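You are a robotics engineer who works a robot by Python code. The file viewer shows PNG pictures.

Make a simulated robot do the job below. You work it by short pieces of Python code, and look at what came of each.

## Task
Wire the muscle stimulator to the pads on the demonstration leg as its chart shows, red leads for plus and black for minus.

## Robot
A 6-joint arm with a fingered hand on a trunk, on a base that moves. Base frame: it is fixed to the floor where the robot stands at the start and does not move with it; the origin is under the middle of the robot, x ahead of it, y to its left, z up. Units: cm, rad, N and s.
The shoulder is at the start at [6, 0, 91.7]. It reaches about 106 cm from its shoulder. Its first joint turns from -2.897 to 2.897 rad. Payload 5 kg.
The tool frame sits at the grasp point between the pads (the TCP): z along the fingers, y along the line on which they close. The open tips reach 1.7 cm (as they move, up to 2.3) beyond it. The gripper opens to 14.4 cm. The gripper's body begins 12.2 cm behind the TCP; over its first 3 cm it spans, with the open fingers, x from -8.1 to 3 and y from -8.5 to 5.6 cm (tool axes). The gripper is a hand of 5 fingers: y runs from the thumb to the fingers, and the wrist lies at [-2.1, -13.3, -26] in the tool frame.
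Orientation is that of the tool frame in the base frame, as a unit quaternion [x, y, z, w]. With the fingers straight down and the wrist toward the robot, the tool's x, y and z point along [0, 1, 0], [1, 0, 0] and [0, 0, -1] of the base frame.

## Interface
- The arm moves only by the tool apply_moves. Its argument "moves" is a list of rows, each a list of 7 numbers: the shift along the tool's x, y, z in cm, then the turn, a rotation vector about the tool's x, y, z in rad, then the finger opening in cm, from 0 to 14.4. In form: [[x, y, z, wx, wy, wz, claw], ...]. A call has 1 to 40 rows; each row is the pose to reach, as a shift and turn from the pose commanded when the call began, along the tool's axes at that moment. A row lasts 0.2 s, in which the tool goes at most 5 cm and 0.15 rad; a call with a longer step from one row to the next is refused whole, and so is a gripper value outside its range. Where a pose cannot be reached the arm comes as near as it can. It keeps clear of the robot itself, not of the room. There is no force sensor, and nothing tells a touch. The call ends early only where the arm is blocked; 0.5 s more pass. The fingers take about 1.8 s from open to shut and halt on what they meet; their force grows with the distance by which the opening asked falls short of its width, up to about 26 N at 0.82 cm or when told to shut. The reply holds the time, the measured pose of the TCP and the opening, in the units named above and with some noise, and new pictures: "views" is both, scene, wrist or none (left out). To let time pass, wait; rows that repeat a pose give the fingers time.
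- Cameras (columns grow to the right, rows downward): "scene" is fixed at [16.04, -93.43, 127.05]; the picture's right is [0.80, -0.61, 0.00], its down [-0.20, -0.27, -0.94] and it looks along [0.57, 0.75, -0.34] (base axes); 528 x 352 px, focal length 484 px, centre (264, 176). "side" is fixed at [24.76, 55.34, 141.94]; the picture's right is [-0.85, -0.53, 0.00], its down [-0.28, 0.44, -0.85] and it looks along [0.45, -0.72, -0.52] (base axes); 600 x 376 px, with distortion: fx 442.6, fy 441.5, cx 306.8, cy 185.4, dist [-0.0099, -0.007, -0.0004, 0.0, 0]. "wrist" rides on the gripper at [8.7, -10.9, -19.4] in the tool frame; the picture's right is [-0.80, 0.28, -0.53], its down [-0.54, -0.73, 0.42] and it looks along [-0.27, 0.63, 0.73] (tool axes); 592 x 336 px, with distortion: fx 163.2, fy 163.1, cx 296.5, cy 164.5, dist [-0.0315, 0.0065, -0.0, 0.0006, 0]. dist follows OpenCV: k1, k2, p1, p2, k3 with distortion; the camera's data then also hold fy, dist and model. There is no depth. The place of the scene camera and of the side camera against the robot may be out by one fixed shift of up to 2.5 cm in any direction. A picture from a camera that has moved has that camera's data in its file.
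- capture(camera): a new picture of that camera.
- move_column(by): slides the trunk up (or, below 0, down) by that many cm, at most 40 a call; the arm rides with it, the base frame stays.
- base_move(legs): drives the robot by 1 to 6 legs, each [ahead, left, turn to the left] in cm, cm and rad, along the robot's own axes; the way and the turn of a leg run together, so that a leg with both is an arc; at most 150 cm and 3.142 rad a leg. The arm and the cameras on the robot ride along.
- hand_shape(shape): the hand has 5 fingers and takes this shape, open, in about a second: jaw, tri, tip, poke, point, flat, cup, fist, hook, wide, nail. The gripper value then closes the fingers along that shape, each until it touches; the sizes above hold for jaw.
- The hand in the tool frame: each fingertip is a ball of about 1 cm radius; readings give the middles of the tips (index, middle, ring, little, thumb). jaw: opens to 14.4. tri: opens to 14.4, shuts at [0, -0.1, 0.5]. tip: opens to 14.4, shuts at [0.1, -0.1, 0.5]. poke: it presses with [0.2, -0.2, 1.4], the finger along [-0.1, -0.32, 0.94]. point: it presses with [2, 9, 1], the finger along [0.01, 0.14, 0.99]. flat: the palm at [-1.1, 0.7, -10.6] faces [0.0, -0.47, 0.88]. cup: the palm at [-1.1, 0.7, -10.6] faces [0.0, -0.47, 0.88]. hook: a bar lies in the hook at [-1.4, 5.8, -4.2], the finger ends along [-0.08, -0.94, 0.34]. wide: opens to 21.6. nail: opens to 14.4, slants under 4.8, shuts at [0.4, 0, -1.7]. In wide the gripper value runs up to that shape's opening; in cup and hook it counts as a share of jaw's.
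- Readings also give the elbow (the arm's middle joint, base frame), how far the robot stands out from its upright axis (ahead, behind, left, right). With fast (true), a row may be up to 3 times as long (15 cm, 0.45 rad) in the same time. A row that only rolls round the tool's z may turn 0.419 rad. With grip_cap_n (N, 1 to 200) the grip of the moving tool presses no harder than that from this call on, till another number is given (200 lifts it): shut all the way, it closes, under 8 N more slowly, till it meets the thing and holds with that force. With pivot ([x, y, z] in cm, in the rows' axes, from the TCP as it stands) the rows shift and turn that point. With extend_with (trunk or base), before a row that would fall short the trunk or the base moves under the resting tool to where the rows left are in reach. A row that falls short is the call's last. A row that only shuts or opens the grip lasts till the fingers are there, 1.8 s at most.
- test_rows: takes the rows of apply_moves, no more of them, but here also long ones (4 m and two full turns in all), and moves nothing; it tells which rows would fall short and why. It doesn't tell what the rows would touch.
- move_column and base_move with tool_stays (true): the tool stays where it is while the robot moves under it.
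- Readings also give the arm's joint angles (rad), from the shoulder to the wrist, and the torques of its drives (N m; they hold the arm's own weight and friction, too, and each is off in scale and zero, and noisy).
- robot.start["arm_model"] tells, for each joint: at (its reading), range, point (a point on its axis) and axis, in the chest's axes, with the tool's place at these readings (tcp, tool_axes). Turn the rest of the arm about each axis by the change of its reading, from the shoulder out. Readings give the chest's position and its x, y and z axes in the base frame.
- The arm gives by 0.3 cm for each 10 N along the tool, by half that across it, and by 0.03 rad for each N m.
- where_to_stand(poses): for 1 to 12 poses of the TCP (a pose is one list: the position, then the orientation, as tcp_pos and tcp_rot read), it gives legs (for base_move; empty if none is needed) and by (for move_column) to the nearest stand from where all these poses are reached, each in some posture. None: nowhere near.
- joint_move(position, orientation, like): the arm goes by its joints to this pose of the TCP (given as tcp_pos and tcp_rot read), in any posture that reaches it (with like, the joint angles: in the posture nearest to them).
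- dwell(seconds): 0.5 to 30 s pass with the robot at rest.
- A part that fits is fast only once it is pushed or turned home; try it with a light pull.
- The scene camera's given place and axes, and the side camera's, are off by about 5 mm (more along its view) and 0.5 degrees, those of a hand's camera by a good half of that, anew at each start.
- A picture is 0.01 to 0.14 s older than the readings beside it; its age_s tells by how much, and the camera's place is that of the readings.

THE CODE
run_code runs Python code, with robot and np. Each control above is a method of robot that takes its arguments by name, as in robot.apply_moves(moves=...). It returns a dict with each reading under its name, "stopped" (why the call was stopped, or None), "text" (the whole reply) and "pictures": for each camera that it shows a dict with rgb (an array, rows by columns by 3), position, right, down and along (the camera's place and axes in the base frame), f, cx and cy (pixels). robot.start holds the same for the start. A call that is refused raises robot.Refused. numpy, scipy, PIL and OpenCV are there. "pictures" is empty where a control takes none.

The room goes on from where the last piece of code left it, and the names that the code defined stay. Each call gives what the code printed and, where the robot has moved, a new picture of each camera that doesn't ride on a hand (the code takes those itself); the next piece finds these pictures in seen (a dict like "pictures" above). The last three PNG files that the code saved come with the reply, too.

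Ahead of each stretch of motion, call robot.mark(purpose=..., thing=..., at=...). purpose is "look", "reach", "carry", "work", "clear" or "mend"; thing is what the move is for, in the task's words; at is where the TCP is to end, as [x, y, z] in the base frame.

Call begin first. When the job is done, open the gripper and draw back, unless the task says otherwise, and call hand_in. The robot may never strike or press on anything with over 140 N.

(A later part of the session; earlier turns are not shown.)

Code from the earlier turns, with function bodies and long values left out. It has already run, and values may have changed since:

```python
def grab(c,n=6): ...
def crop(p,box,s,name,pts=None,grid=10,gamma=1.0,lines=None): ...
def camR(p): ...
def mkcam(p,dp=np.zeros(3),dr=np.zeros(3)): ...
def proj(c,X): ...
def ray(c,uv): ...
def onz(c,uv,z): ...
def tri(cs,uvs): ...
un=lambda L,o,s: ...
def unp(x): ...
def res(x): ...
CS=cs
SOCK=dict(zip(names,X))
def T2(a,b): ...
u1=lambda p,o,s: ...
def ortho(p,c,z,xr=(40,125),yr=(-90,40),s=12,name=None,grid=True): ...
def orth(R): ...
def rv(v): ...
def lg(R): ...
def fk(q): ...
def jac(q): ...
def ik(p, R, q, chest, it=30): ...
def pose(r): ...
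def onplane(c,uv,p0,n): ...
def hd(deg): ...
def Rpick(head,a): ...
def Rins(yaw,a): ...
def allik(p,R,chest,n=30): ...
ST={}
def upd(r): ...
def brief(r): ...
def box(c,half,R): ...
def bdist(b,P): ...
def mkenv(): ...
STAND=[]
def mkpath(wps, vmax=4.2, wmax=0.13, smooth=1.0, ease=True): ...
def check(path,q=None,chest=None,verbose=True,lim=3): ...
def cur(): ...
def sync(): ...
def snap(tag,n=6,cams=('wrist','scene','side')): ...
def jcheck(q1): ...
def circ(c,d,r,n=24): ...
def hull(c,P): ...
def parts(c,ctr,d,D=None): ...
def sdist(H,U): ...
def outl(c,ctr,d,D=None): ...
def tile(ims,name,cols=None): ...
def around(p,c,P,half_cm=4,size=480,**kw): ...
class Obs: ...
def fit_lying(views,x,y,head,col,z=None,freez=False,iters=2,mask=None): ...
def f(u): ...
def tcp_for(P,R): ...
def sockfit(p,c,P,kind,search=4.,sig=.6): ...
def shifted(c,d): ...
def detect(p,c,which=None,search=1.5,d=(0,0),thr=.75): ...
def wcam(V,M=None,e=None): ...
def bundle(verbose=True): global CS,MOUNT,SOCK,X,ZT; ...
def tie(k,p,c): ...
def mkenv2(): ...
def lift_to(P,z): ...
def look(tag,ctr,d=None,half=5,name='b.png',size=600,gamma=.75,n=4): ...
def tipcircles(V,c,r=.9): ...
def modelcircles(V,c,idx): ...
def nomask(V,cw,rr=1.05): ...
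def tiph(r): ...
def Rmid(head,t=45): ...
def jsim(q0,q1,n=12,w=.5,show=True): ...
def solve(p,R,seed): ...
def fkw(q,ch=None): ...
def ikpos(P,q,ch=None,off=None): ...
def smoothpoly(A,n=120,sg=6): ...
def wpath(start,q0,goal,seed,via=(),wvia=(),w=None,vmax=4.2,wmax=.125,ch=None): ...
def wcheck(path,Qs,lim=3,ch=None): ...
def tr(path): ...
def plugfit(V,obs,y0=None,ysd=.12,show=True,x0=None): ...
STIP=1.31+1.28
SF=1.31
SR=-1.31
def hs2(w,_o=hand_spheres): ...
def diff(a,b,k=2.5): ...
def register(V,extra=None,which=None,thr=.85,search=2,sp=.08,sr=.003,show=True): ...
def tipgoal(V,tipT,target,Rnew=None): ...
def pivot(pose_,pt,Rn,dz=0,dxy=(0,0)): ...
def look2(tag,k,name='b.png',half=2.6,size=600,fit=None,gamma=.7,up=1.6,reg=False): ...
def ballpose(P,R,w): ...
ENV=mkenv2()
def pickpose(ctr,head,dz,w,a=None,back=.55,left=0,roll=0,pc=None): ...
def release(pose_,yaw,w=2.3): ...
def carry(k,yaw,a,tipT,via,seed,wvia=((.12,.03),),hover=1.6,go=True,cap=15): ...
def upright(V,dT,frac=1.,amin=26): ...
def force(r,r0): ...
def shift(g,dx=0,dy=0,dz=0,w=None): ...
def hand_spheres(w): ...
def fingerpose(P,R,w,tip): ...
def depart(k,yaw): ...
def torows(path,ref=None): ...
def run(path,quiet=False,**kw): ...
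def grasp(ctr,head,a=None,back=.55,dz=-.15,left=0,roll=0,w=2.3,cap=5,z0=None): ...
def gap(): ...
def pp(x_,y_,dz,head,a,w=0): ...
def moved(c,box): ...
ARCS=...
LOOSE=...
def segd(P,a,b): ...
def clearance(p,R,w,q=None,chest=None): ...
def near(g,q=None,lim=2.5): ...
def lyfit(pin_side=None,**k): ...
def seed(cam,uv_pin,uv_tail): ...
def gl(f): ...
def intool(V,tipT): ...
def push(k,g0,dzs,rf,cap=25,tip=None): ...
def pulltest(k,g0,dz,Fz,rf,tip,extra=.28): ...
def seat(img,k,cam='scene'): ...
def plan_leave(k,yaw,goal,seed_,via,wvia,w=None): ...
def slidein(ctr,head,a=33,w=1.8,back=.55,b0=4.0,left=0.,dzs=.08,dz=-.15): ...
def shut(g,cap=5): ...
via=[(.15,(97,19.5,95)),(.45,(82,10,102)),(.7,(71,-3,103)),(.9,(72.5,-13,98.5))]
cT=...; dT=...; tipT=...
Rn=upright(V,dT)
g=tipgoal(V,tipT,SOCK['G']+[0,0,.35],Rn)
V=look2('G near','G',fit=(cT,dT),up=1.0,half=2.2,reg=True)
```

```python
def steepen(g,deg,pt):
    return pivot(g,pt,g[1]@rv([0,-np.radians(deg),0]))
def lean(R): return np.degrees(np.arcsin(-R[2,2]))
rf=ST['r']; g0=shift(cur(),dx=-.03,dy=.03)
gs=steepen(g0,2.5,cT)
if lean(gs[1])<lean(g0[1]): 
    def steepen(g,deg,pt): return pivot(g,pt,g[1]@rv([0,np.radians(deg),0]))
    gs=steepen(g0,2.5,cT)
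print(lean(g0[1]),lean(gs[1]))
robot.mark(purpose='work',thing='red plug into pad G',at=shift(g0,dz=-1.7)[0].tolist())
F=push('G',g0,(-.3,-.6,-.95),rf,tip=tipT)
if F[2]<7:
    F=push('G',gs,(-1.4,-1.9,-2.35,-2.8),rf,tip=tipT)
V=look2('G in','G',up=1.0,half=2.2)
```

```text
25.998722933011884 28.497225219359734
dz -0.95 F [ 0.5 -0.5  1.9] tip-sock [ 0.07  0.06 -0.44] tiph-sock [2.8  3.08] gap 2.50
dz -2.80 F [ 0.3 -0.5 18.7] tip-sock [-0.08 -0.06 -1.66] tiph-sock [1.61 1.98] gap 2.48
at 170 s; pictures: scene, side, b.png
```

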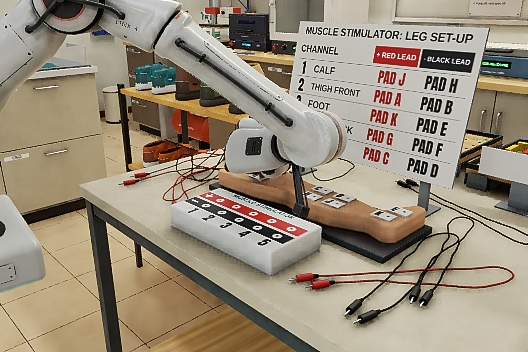

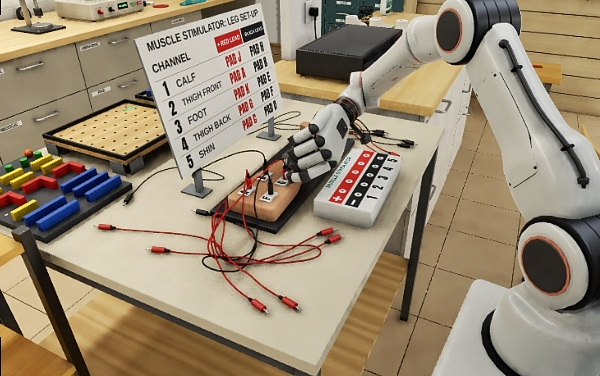

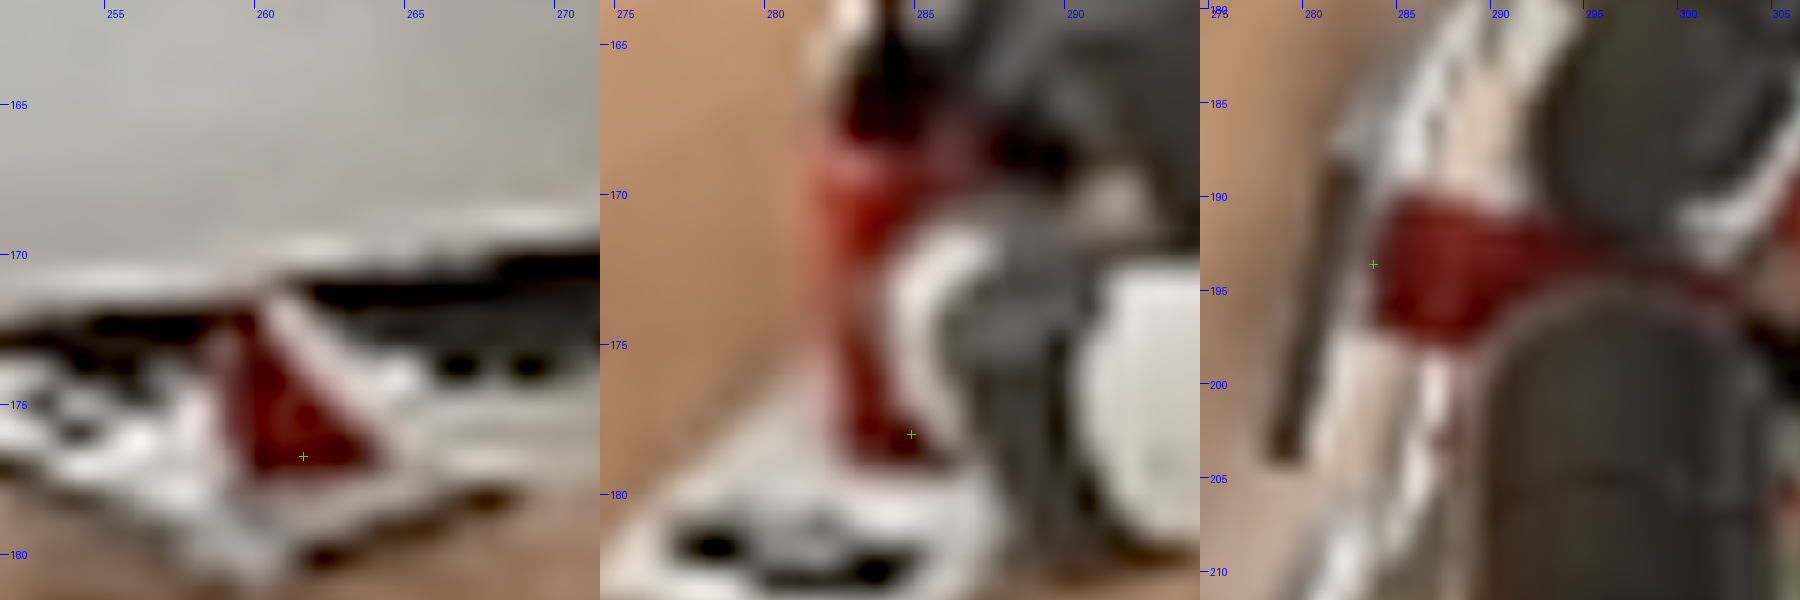

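```python
F=pulltest('G',gs,-2.8,F[2],rf,tipT,extra=.2)
V=look2('G pull','G',up=1.0,half=2.2)
ortho(grab('side',6),CS['side'],85.4,(42,110),(-16,30),20,name='a.png')
```

```text
pull F [ 0.6 -1.4 -4. ] tip-sock [-0.12  0.   -1.52] gap 2.40
at 171 s; pictures: scene, side, b.png, a.png
```

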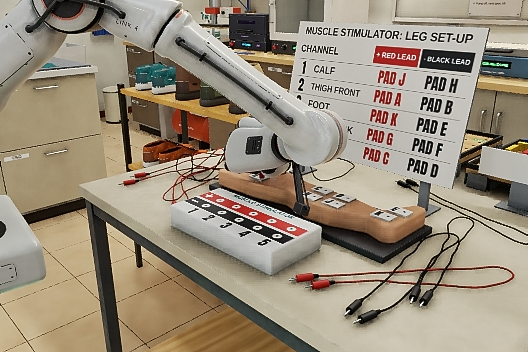

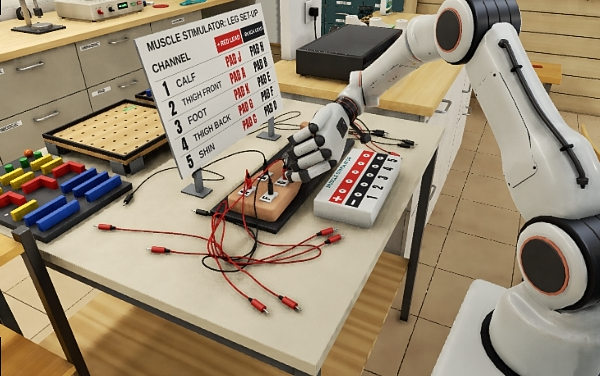

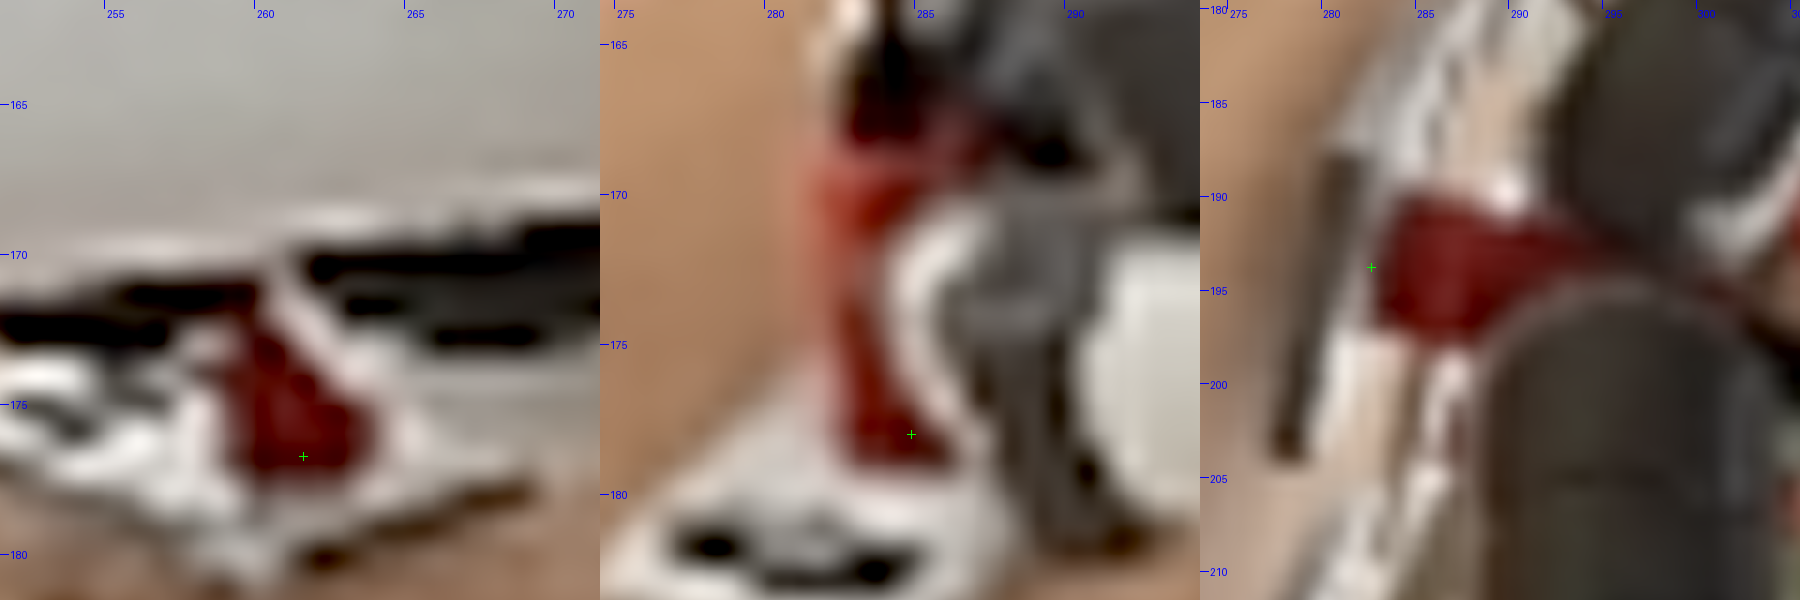

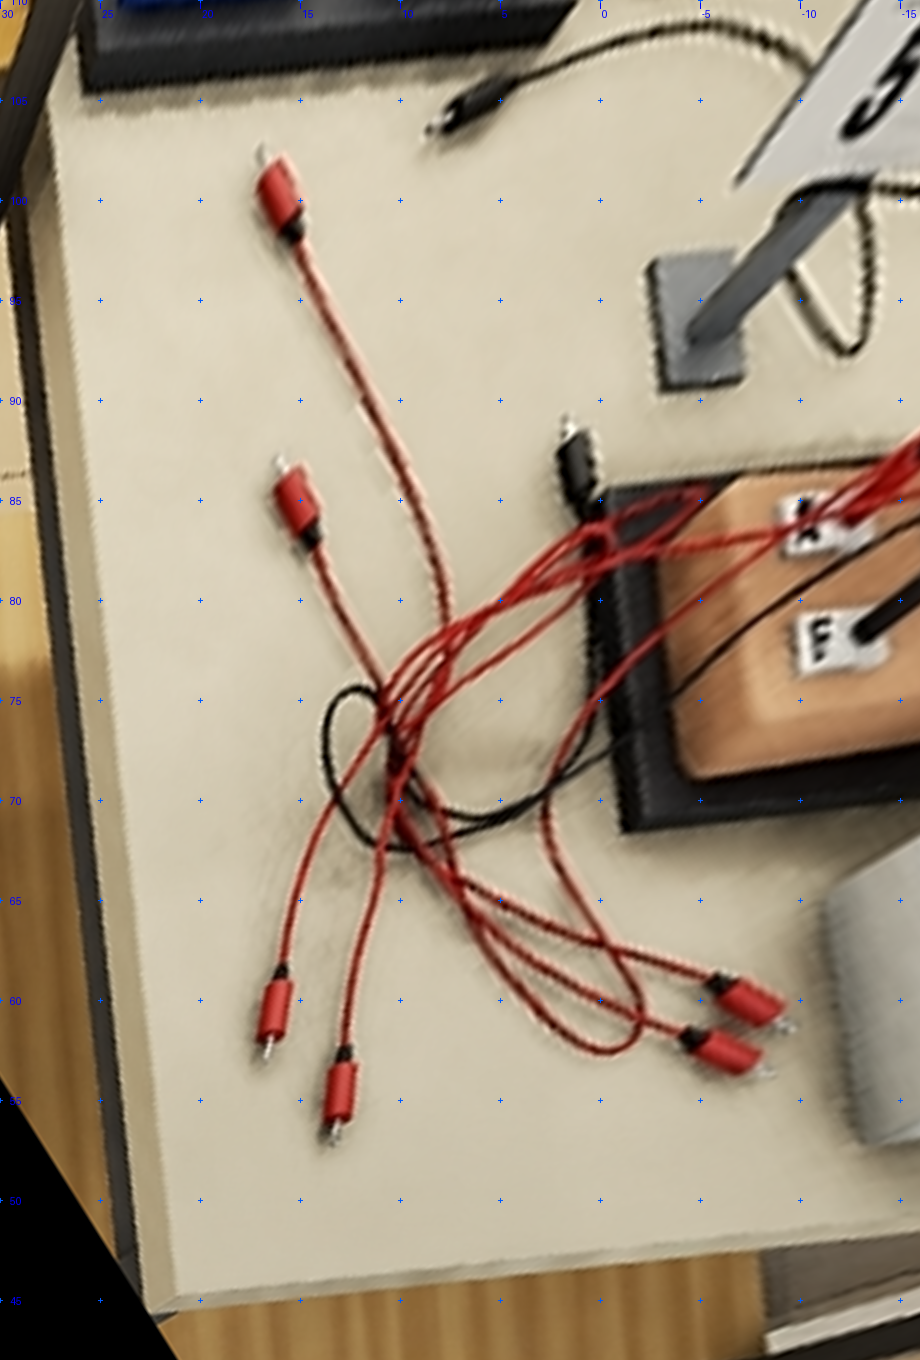

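```python
STAND.append('G'); ARCS['G']=[(74.5,-13.8,94),(74.6,-12.5,96.3),(75,-8,96),(75,-2,93),(74,6,88)]
Sd=grab('side',10); Sc=grab('scene',10)
crop(Sd,(180,140,350,320),7,'a.png',gamma=.85)
crop(Sc,(110,125,260,215),9,'b.png',gamma=.85)
```

```text
at 171 s; pictures: a.png, b.png
```

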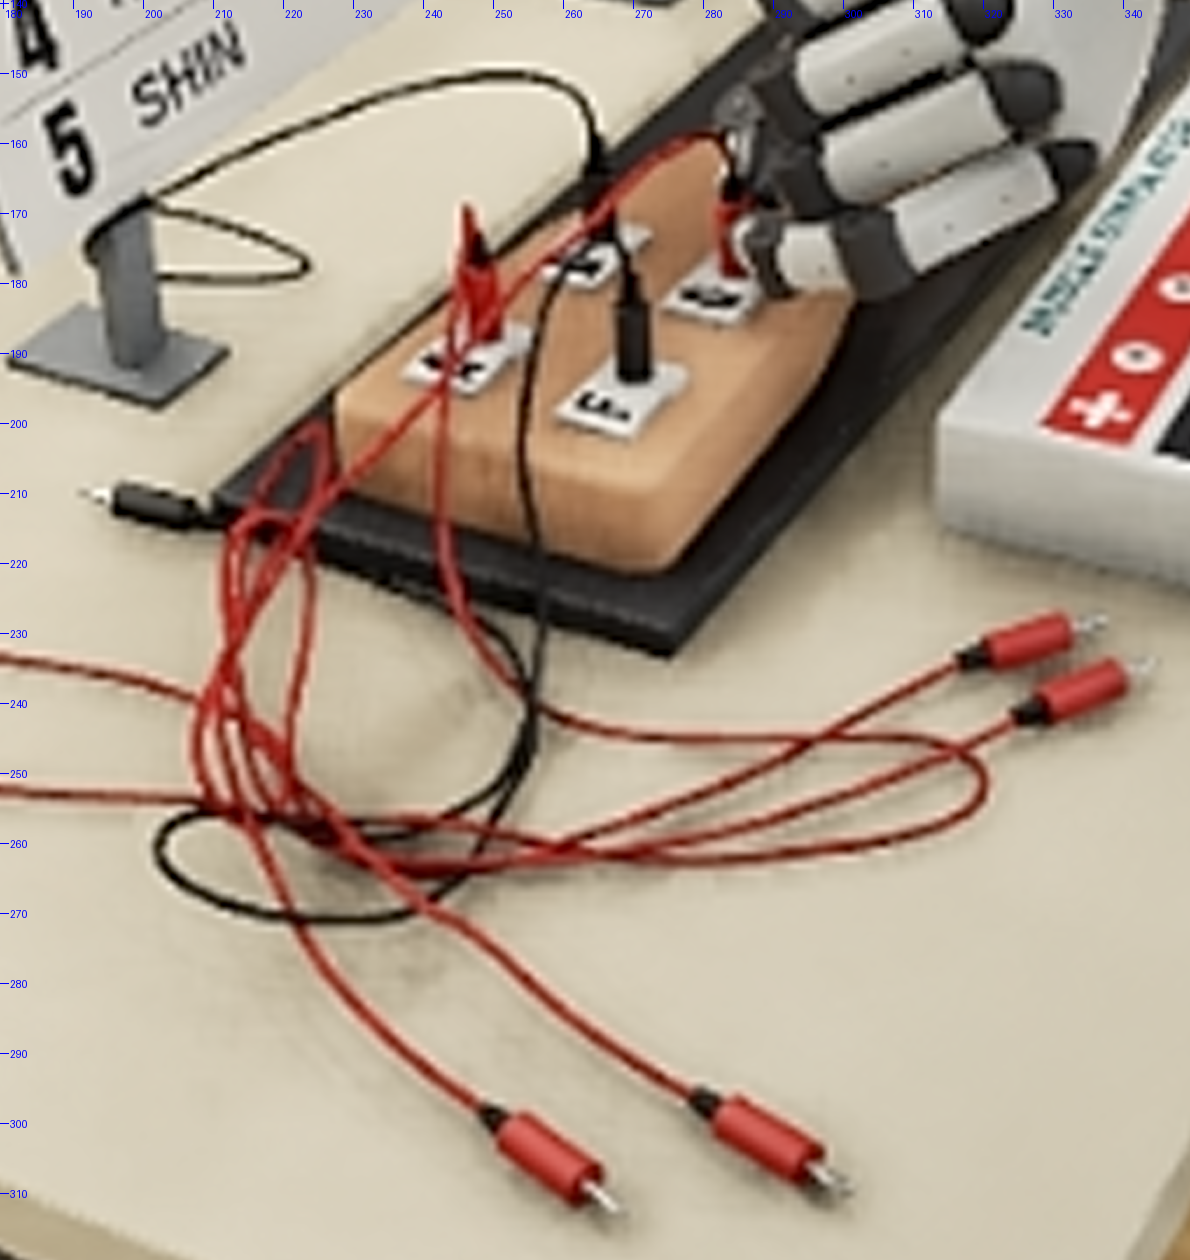

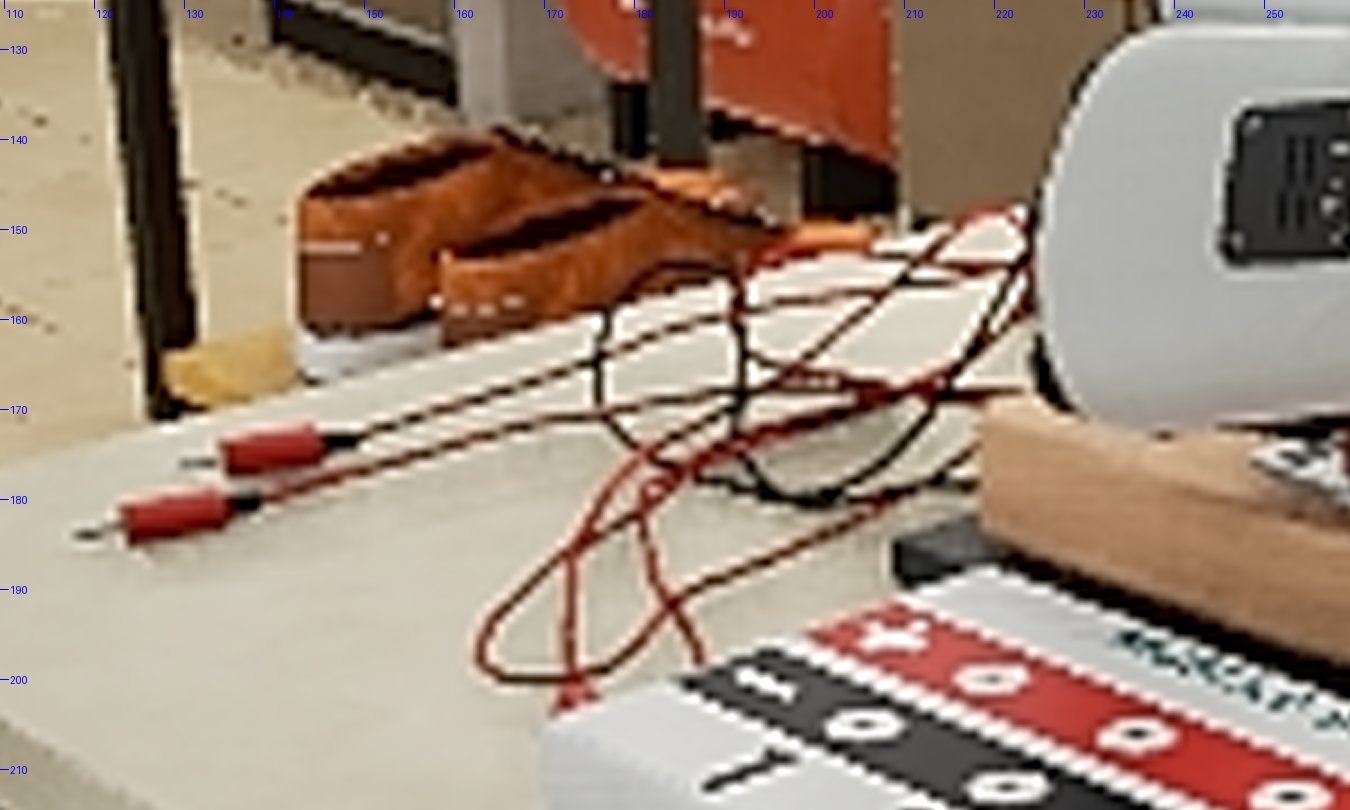

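```python
L={}
for nm,c,h,col in [('RB1',(59.5,16.4),170,'r'),('RB2',(55.5,13),171,'r'),('RD1',(59.8,-7.2),240,'r'),('RD2',(57.2,-6.1),245,'r'),('RC1',(85,15.2),22,'r'),('RA2',(100.3,16.1),22,'r'),('KB2',(104.5,6),112,'k'),('KA2',(86.7,1.2),14,'k')]:
    o=fit_lying([(Sd,CS['side'])],c[0],c[1],h,col,iters=3); L[nm]=o; print(nm,o[0].round(2),round(o[1],1),round(o[2],2))
    LOOSE[nm]=(list(o[0]),o[1]) if o[2]<.25 else ([c[0],c[1],85.5],h)
for nm in ('RB1','RB2'):
    g=pickpose(LOOSE[nm][0],LOOSE[nm][1],-.15,2.0,a=33); print(nm,near(g,None,2.5),[s.round(2).tolist() for s in allik(g[0],g[1],ST['chest'],30)])
```

```text
RB1 [59.33 16.41 85.51] 170.1 0.15
RB2 [55.26 13.16 85.51] 174.6 0.18
RD1 [59.76 -7.13 85.51] 237.7 0.22
RD2 [57.36 -5.96 85.51] 243.3 0.25
RC1 [84.53 15.29 85.51] 24.4 0.16
RA2 [99.68 16.14 85.51] 22.6 0.17
KB2 [104.67   6.3   85.51] 120.5 0.2
KA2 [85.41  1.02 85.51] 22.9 0.29
RB1 {'RB1': (0.5, 6), 'RB2': (1.7, 6)} [[0.03, 0.6, 0.0, 1.77, 0.28, 1.59, -2.09], [0.03, 0.6, 0.0, 1.77, -1.92, -1.59, 1.99]]
RB2 {'RB1': (0.3, 20), 'RB2': (0.5, 6)} [[0.07, 0.54, 0.0, 1.87, 0.2, 1.62, -2.2], [0.07, 0.54, 0.0, 1.87, -1.98, -1.62, 1.91]]
at 171 s; pictures: none, as the robot has not moved
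```

```python
ctr=np.array(LOOSE['RB2'][0]); head=LOOSE['RB2'][1]
goal=pickpose(ctr,head,2.5,2.0,a=32)
rel,path=plan_leave('G',40,goal,[0.07,0.54,0,1.87,-1.98,-1.62,1.91],via=[(.14,(70.5,-15.5,100)),(.45,(62,-5,106)),(.75,(56,10,100)),(.92,(55.5,13,93))],wvia=((.12,.02),(.85,.97)))
print(len(path))
for p_,R_,w_ in path[::3]: print(p_.round(0),R_[:,2].round(2),R_[:,0].round(2))
```

```text
rows 48 margin [ 2.16  0.77 -0.24  0.89  0.68  1.06] q6 [ 2.18 -1.65] qend [ 0.07  0.48  0.    1.87 -1.97 -1.65  1.95]
  near: {'table': (2.64, 0, 47), 'plugG': (2.26, 6, 0), 'arcG': (2.53, 6, 0), 'RB1': (2.39, 0, 47), 'RB2': (2.21, 0, 47)}
48
[ 73. -14.  95.] [ 0.66  0.56 -0.49] [-0.36 -0.34 -0.87]
[ 71. -14.  99.] [ 0.65  0.49 -0.58] [-0.19 -0.63 -0.75]
[ 70. -13. 100.] [ 0.62  0.42 -0.66] [ 0.01 -0.85 -0.53]
[ 69. -11. 101.] [ 0.6   0.36 -0.71] [ 0.25 -0.93 -0.26]
[ 68. -10. 101.] [ 0.6   0.31 -0.74] [ 0.48 -0.88  0.02]
[ 66.  -9. 102.] [ 0.61  0.29 -0.74] [ 0.67 -0.69  0.28]
[ 65.  -7. 103.] [ 0.62  0.29 -0.73] [ 0.77 -0.41  0.49]
[ 64.  -5. 104.] [ 0.63  0.31 -0.71] [ 0.76 -0.07  0.65]
[ 62.  -3. 104.] [ 0.63  0.34 -0.7 ] [0.65 0.27 0.71]
[ 61.   0. 103.] [ 0.58  0.37 -0.73] [0.46 0.59 0.67]
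[ 59.   4. 101.] [ 0.47  0.41 -0.78] [0.21 0.81 0.55]
[ 58.   7. 100.] [ 0.31  0.43 -0.85] [-0.07  0.9   0.43]
[57.  9. 98.] [ 0.09  0.44 -0.9 ] [-0.36  0.85  0.38]
[56. 11. 97.] [-0.13  0.39 -0.91] [-0.62  0.69  0.38]
[56. 12. 94.] [-0.31  0.27 -0.91] [-0.8   0.45  0.4 ]
[55. 13. 90.] [-0.47  0.1  -0.88] [-0.86  0.16  0.48]
at 171 s; pictures: none, as the robot has not moved
```

```python
rel,path=plan_leave('G',40,goal,[0.07,0.54,0,1.87,-1.98,-1.62,1.91],via=[(.12,(71,-15.5,100.5)),(.35,(72,-7,105)),(.6,(72,6,102)),(.8,(63,12,98)),(.94,(56,13,92.5))],wvia=((.1,.02),(.88,.97)))
print(len(path)); tr(rel+path)
```

```text
rows 48 margin [2.16 1.24 0.14 0.89 0.68 1.06] q6 [ 2.18 -1.65] qend [ 0.07  0.48  0.    1.87 -1.97 -1.65  1.95]
  near: {'table': (2.64, 0, 47), 'leg': (3.43, 0, 0), 'plugG': (2.15, 6, 0), 'arcG': (2.43, 6, 0), 'RB1': (2.39, 0, 47), 'RB2': (2.21, 0, 47)}
48
every row is in reach
at 171 s; pictures: scene, side
```

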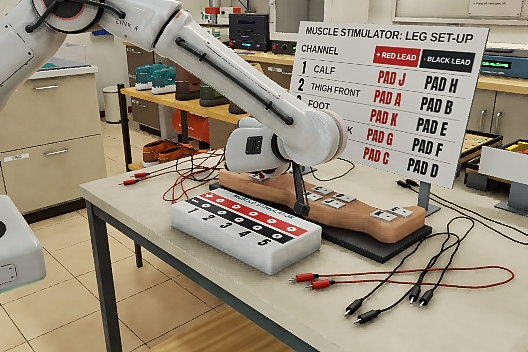

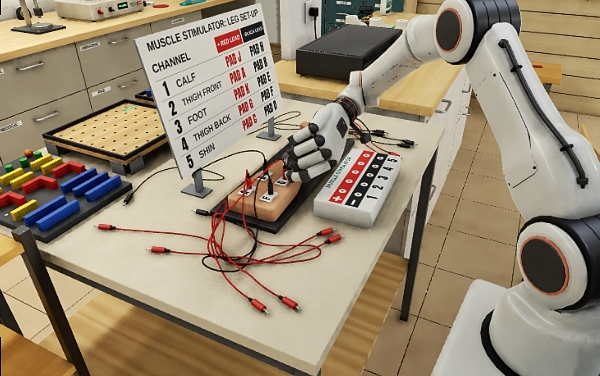

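```python
def plan_leave(k,yaw,goal,seed_,via,wvia,w=None,wmax=.14,vmax=4.5):
    rel=[ST['neutral']]+release(ST['neutral'],yaw)
    q0,e=ik(rel[-1][0],rel[-1][1],ST['q'],ST['chest'],40)
    path,Qs=wpath(rel[-1],q0,goal,np.array(seed_),via=via,wvia=wvia,w=w,wmax=wmax,vmax=vmax); wcheck(path,Qs,3.5)
    return rel,path
def go_leave(k,rel,path,thing,col):
    n=max(0,len(path)-40)
    robot.mark(purpose='clear',thing=col+' plug in '+k,at=rel[-1][0].tolist())
    r=run(rel+path[:n],quiet=True); print('gap',gap())
    if gap()<3.3 or r['stopped']: print('fingers not open?'); return None
    robot.mark(purpose='reach',thing=thing,at=path[-1][0].tolist())
    return run(path[n:],grip_cap_n=12)
rel,path=plan_leave('G',40,goal,[0.07,0.54,0,1.87,-1.98,-1.62,1.91],via=[(.12,(71,-15.5,100.5)),(.35,(72,-7,105)),(.6,(72,6,102)),(.8,(63,12,98)),(.94,(56,13,92.5))],wvia=((.1,.02),(.88,.97)))
if tr(rel+path):
    r=go_leave('pad G',rel,path,'red plug','red')
    V=look('RB2 hover',ctr,hd(head),half=6); cw=wcam(V)
    print(fit_lying([(V['wrist'],cw)],ctr[0],ctr[1],head,'r',iters=3,mask=nomask(V,cw)),fit_lying([(V['side'],CS['side'])],ctr[0],ctr[1],head,'r',iters=3))
```

```text
rows 43 margin [2.16 1.24 0.14 0.89 0.69 1.06] q6 [ 2.18 -1.65] qend [ 0.07  0.48  0.    1.87 -1.97 -1.65  1.95]
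  near: {'table': (2.64, 0, 42), 'plugG': (2.21, 6, 0), 'arcG': (2.48, 6, 0), 'RB1': (2.39, 0, 42), 'RB2': (2.21, 0, 42)}
every row is in reach
gap 4.449999999999999
t 183.2 tcp [55.4, 13.28, 87.03] err [ 0.15  0.06 -0.15] open 2.13 q [0.07, 0.48, 0.0, 1.87, -1.97, -1.66, 1.95] tau2 -26.4 tips [0.43, 2.07, -1.44] [0.34, -2.19, -1.69]
(array([55.455, 13.119, 85.509]), np.float64(173.14867978309223), np.float64(0.18777393994982838)) (array([55.161, 13.157, 85.509]), np.float64(172.64970283581806), np.float64(0.1955291437901629))
at 183 s; pictures: scene, side, b.png
```

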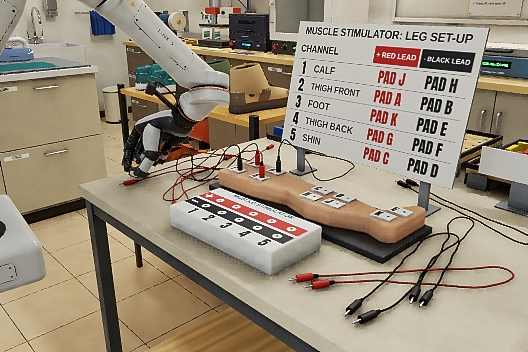

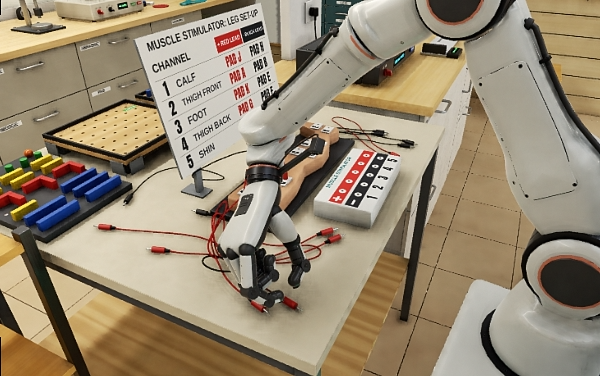

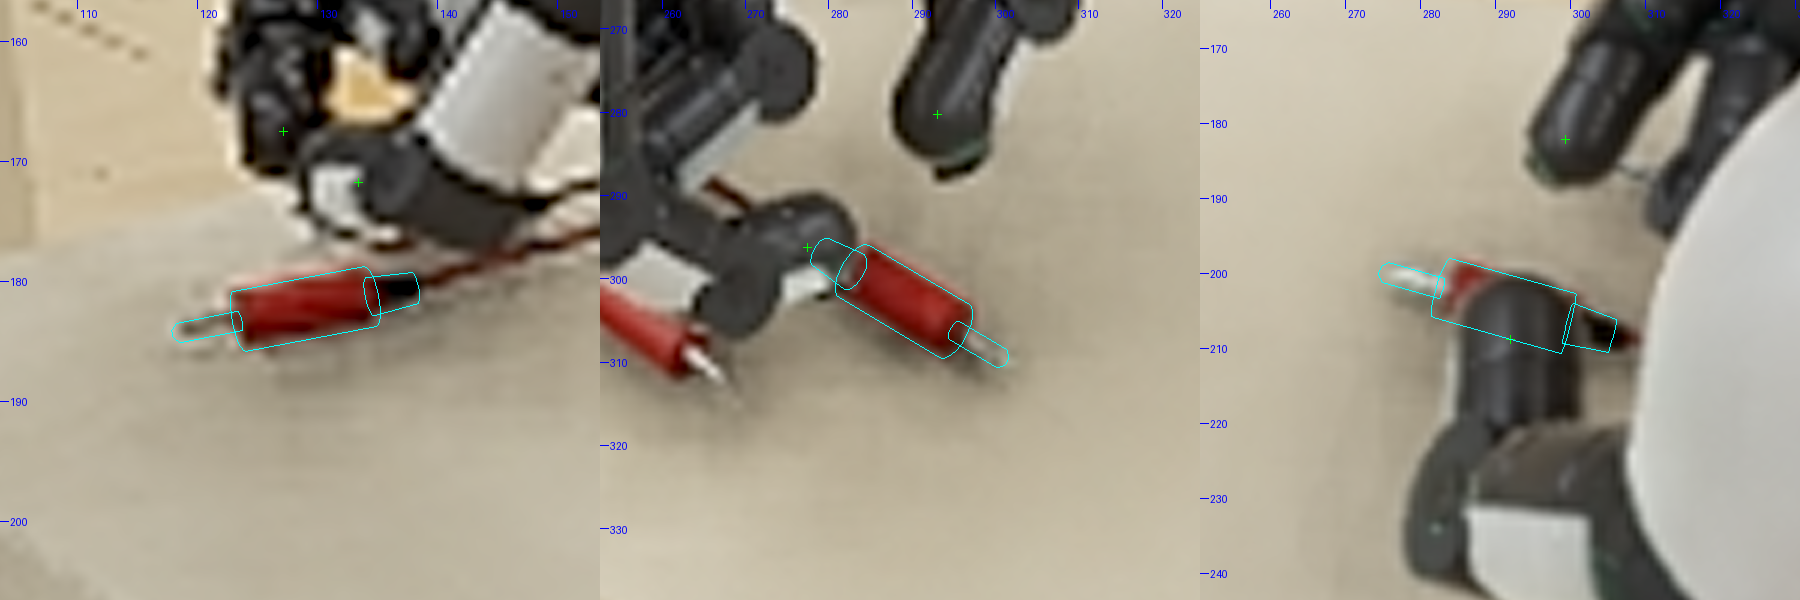

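```python
ctr=np.array([55.25,13.13,85.5]); head=173.5
G=grasp(ctr,head,a=32,back=.45,w=2.0)
if 2.45<gap()<3.0:
    robot.mark(purpose='carry',thing='red plug to pad C',at=(SOCK['C']+[0,0,4]).tolist())
    r=run([shift(G,dz=z) for z in (.7,1.5,2.3,3.2,4.2)],grip_cap_n=8); print(gap())
V=look('RB2 lifted',ctr+[0,0,4.2],hd(head),half=4)
crop(V['wrist'],(150,100,450,336),4,'a.png',gamma=.8)
```

```text
down [86.293 86.305] F [ 0.675 -1.312 10.624] [0.38, 2.12, -1.6] [0.34, -2.19, -1.69]
shut [86.261 86.433] F [ 1.488 -0.093  6.891] gap 2.65 [ 0.49  1.14 -1.49] [ 0.31 -1.51 -1.82] 0.31
t 187.6 tcp [55.22, 13.26, 88.72] err [ 0.08  0.06 -0.01] open 0.23 q [0.08, 0.44, 0.0, 1.88, -1.96, -1.67, 1.98] tau2 -25.9 tips [0.49, 1.14, -1.49] [0.35, -1.5, -1.6]
2.6399999999999997
at 188 s; pictures: scene, side, b.png, a.png
```

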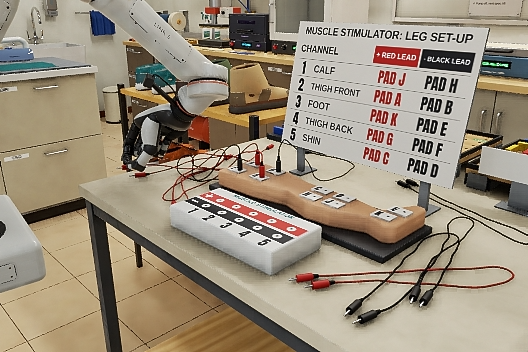

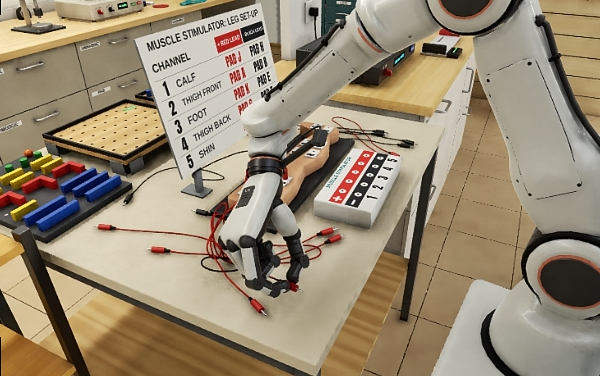

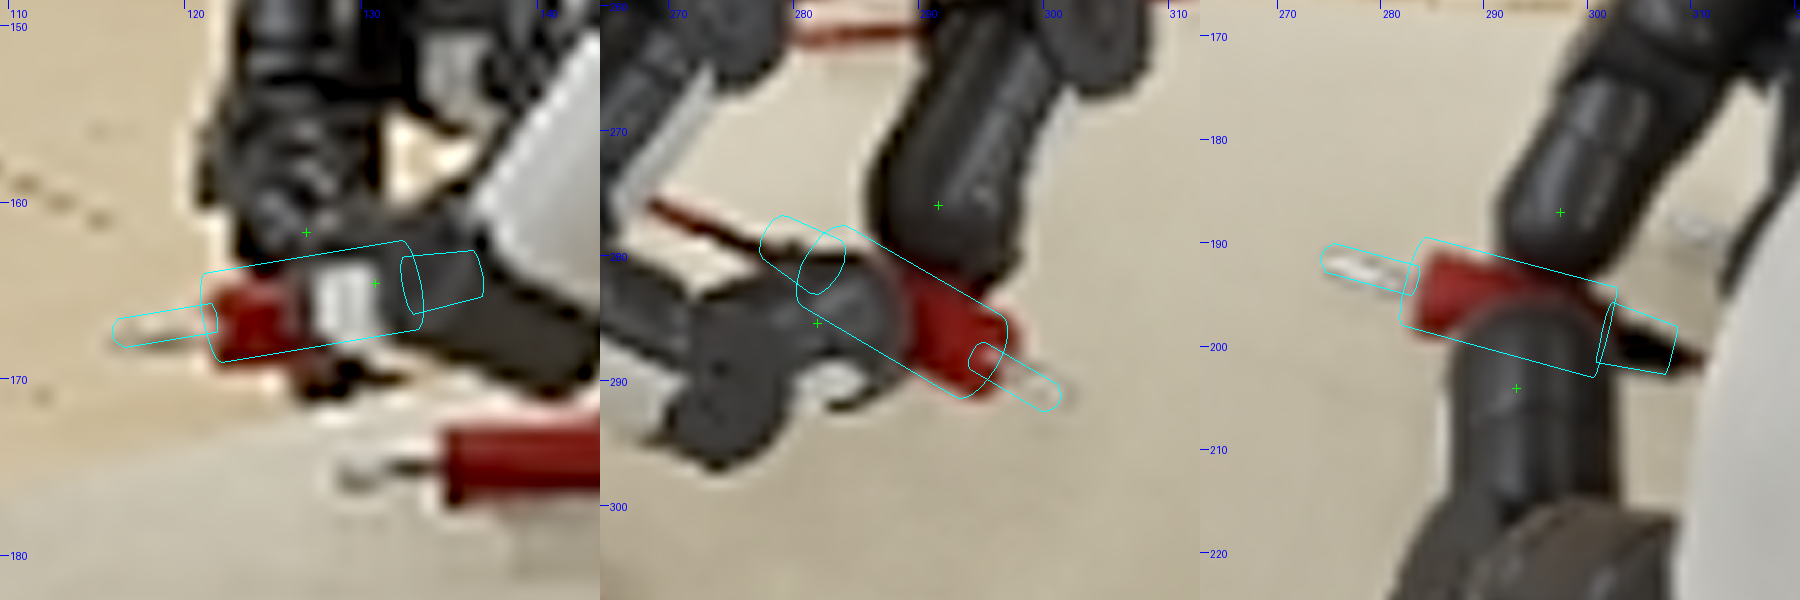

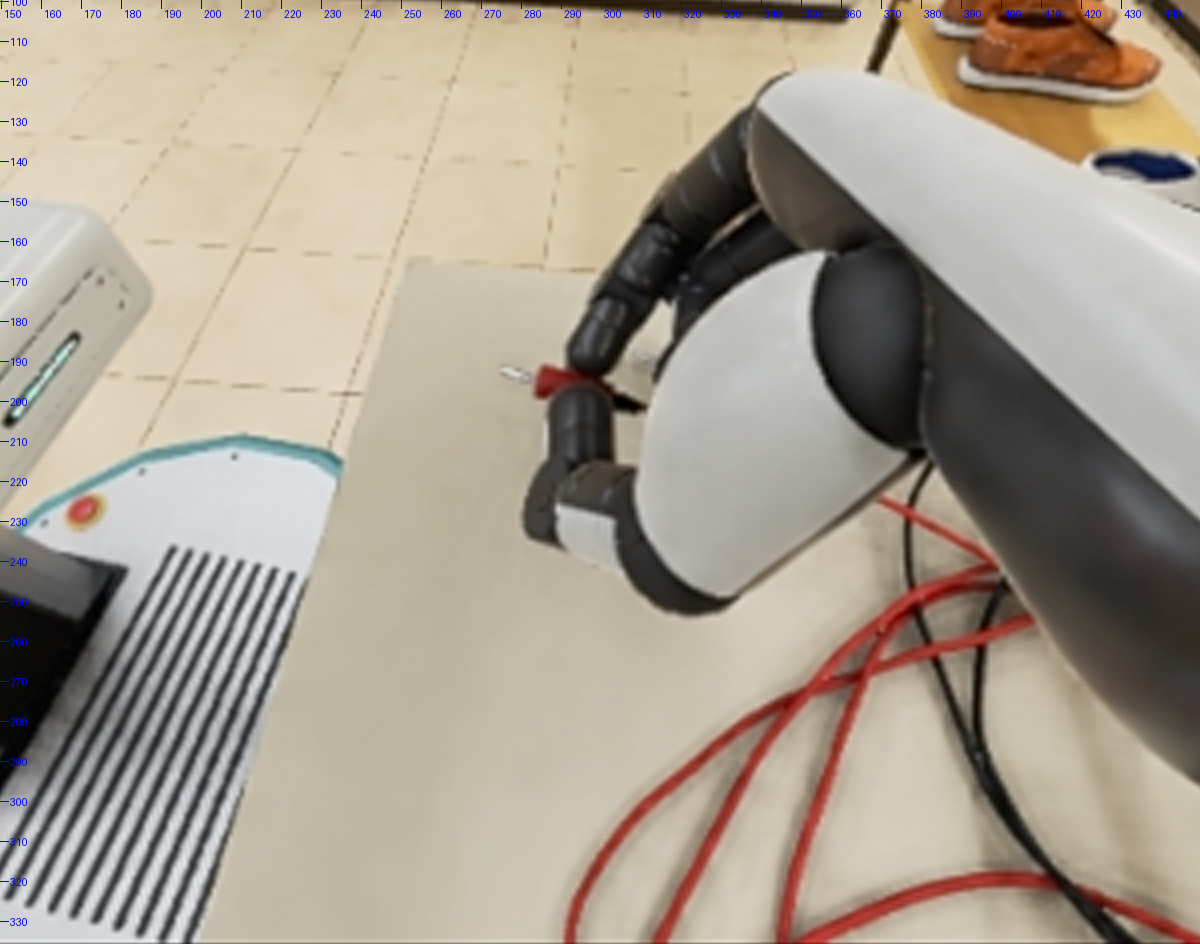

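```python
LOOSE.pop('RB2')
def pathmin(path,Qs):
    m={}
    for g,q in zip(path,Qs):
        for k,v in clearance(g[0],g[1],g[2],q,ST['chest']).items(): m[k]=min(m.get(k,99),v[0])
    return m
def carry2(k,yaw,a,tipT,via,seed_,wvia=((.12,.02),(.8,.93)),hover=1.6,cap=15,go=True,vmax=4.2,wmax=.13,lim=2.0):
    Ri=Rins(yaw,a); goal=(SOCK[k]+[0,0,hover]-Ri@tipT,Ri,0)
    path,Qs=wpath(cur(),ST['q'],goal,np.array(seed_),via=via,wvia=wvia,vmax=vmax,wmax=wmax); wcheck(path,Qs,4)
    m=pathmin(path,Qs); bad={k:round(v,1) for k,v in m.items() if v<(lim if k in ENV or k.startswith('plug') else 0)}
    print('at depth',near(shift(goal,dz=-hover-1.6,w=2.3),Qs[-1]))
    if bad: print('BAD',bad); return None
    if go and tr(path): return run(path,grip_cap_n=cap)
cT=np.array([.62,-.15,-.82]); dT=np.array([np.cos(.5),0,np.sin(.5)]); tipT=cT+STIP*dT
r=carry2('C',28,30,tipT,[(.14,(56.5,12,96)),(.42,(62,-2,103)),(.7,(72,-19,102)),(.9,(78.5,-26.5,97.5))],[0.8,0.98,0,0.98,-1.32,-2.22,0.6])
if r: print(gap()); V=look2('C hover','C',fit=(cT,dT),up=1.9,half=3,reg=True)
```

```text
rows 17 margin [2.07 1.07 0.65 0.91 0.63 1.04] q6 [-1.68 -2.23] qend [ 0.79  0.99  0.    0.95 -1.32 -2.23  0.61]
  near: {'leg': (3.82, 0, 16)}
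at depth {'leg': (0.6, 0)}
every row is in reach
t 192.1 tcp [80.8, -27.22, 94.68] err [-0.03 -0.14 -0.07] open 0.17 q [0.79, 0.99, 0.0, 0.95, -1.33, -2.23, 0.61] tau2 -39.3 tips [0.49, 1.14, -1.49] [0.35, -1.5, -1.6]
2.6399999999999997
e [ 0.027  0.201 -0.101  0.001  0.     0.003] {'R1': [0.0, 0.1], 'R2': [0.1, -0.0], 'R3': [-0.0, -0.0], 'R4': [-0.1, 0.0], 'R5': [0.1, 0.2], 'B1': [0.0, -0.1], 'B2': [-0.1, -0.1], 'C': [-0.0, 0.0], 'H': [0.1, -0.1], 'D': [-0.1, 0.2], 'J': [-0.0, -0.4]}
tip - socket by last fit [-0.003  0.06   1.429]
at 192 s; pictures: scene, side, b.png
```

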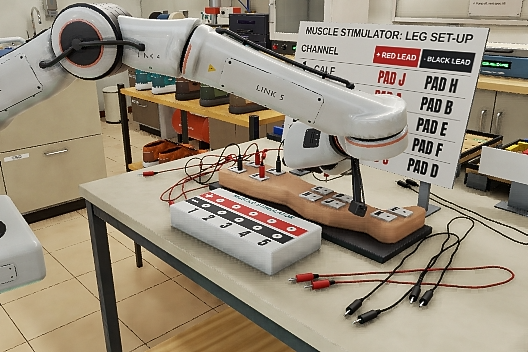

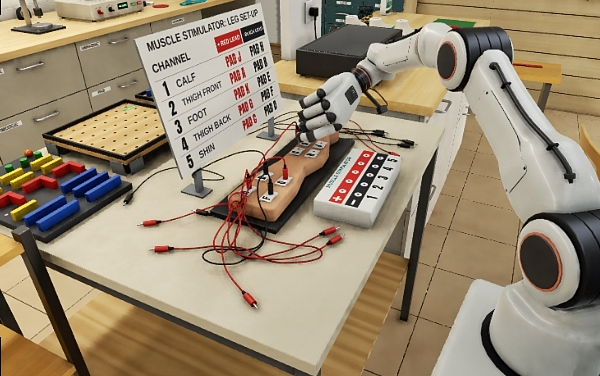

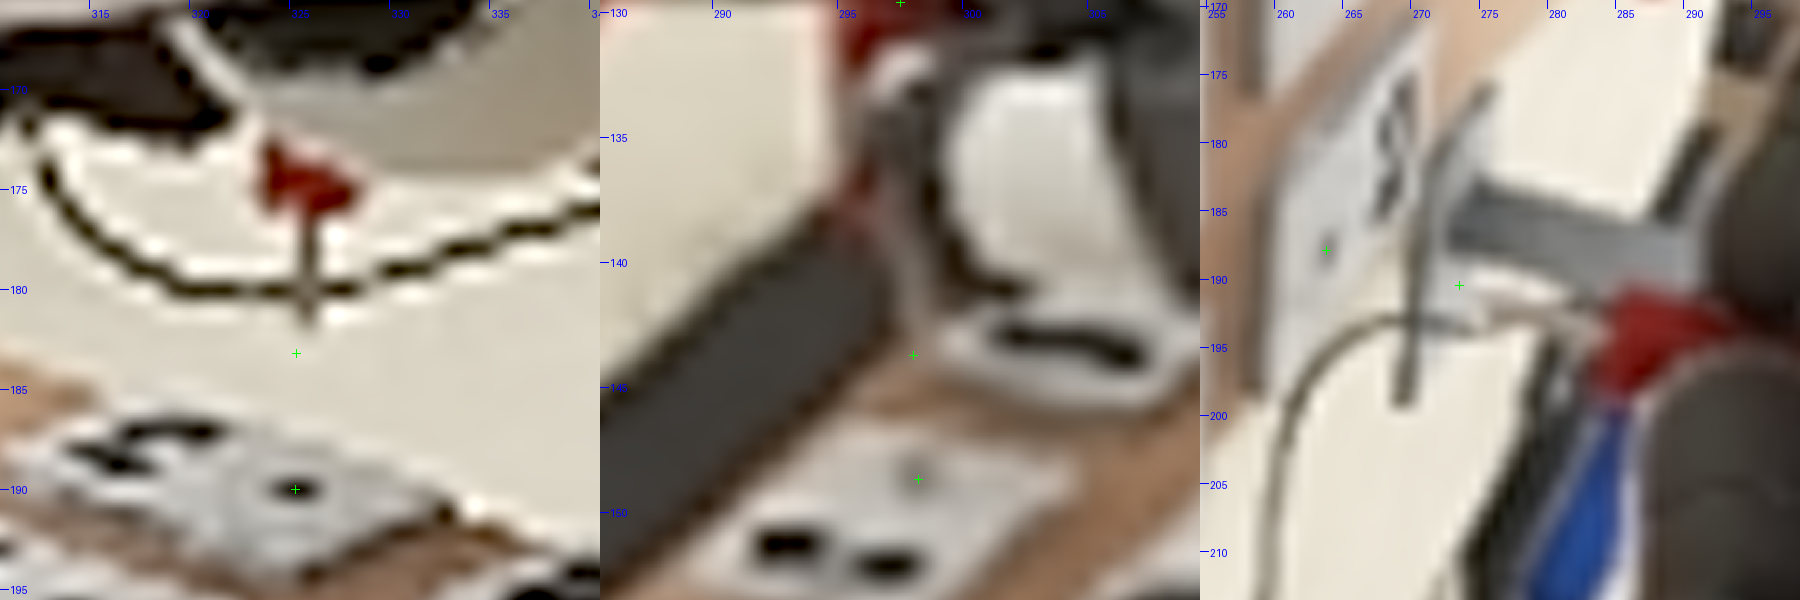

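```python
def approach(k,obs,h=.35,amin=27):
    global cT,dT,tipT,V
    cT,dT,tipT=plugfit(V,obs)
    Rn=upright(V,dT,amin=amin); g=tipgoal(V,tipT,SOCK[k]+[0,0,h],Rn)
    print(near(shift(g,dz=-1.7,w=2.3),ST['q']))
    r=run(mkpath([cur(),g],vmax=.8))
    V=look2(k+' near',k,fit=(cT,dT),up=1.0,half=2.2,reg=True)
approach('C',[('wrist',STIP,(275,192),.7),('wrist',SF,(283.8,194.2),.6),('scene',STIP,(325.9,181.9),.4),('scene',SF,(325.9,175.5),.4),('side',STIP,(298.2,142.7),.7),('side',SF,(297.3,138.2),.7)])
```

```text
centre [ 0.305 -0.138 -0.785] a 25.6 side -2.1 tip tool [ 2.639 -0.235  0.333] res [ 0.4 -0.3  0.2 -0.4  0.4  0.2 -0.   0.1  0.4  0.5 -0.4 -0.1  0.2 -0.1] 
  world tip [ 80.029 -27.715  92.128] dir [-0.05  -0.07  -0.996]
hand lean 27.0, roll 2.2
{'leg': (0.8, 6)}
t 193.2 tcp [80.74, -27.12, 93.52] err [0.06 0.12 0.05] open 0.17 q [0.81, 1.04, 0.0, 0.94, -1.25, -2.27, 0.61] tau2 -39.9 tips [0.49, 1.14, -1.49] [0.35, -1.5, -1.6]
e [-0.005 -0.032 -0.096 -0.001 -0.001  0.006] {'R1': [-0.1, 0.1], 'R2': [0.0, -0.0], 'R3': [-0.1, 0.0], 'R4': [-0.1, -0.1], 'R5': [0.1, 0.1], 'B1': [0.1, 0.1], 'B2': [0.1, -0.2]}
tip - socket by last fit [0.069 0.027 0.477]
at 193 s; pictures: scene, side, b.png
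```

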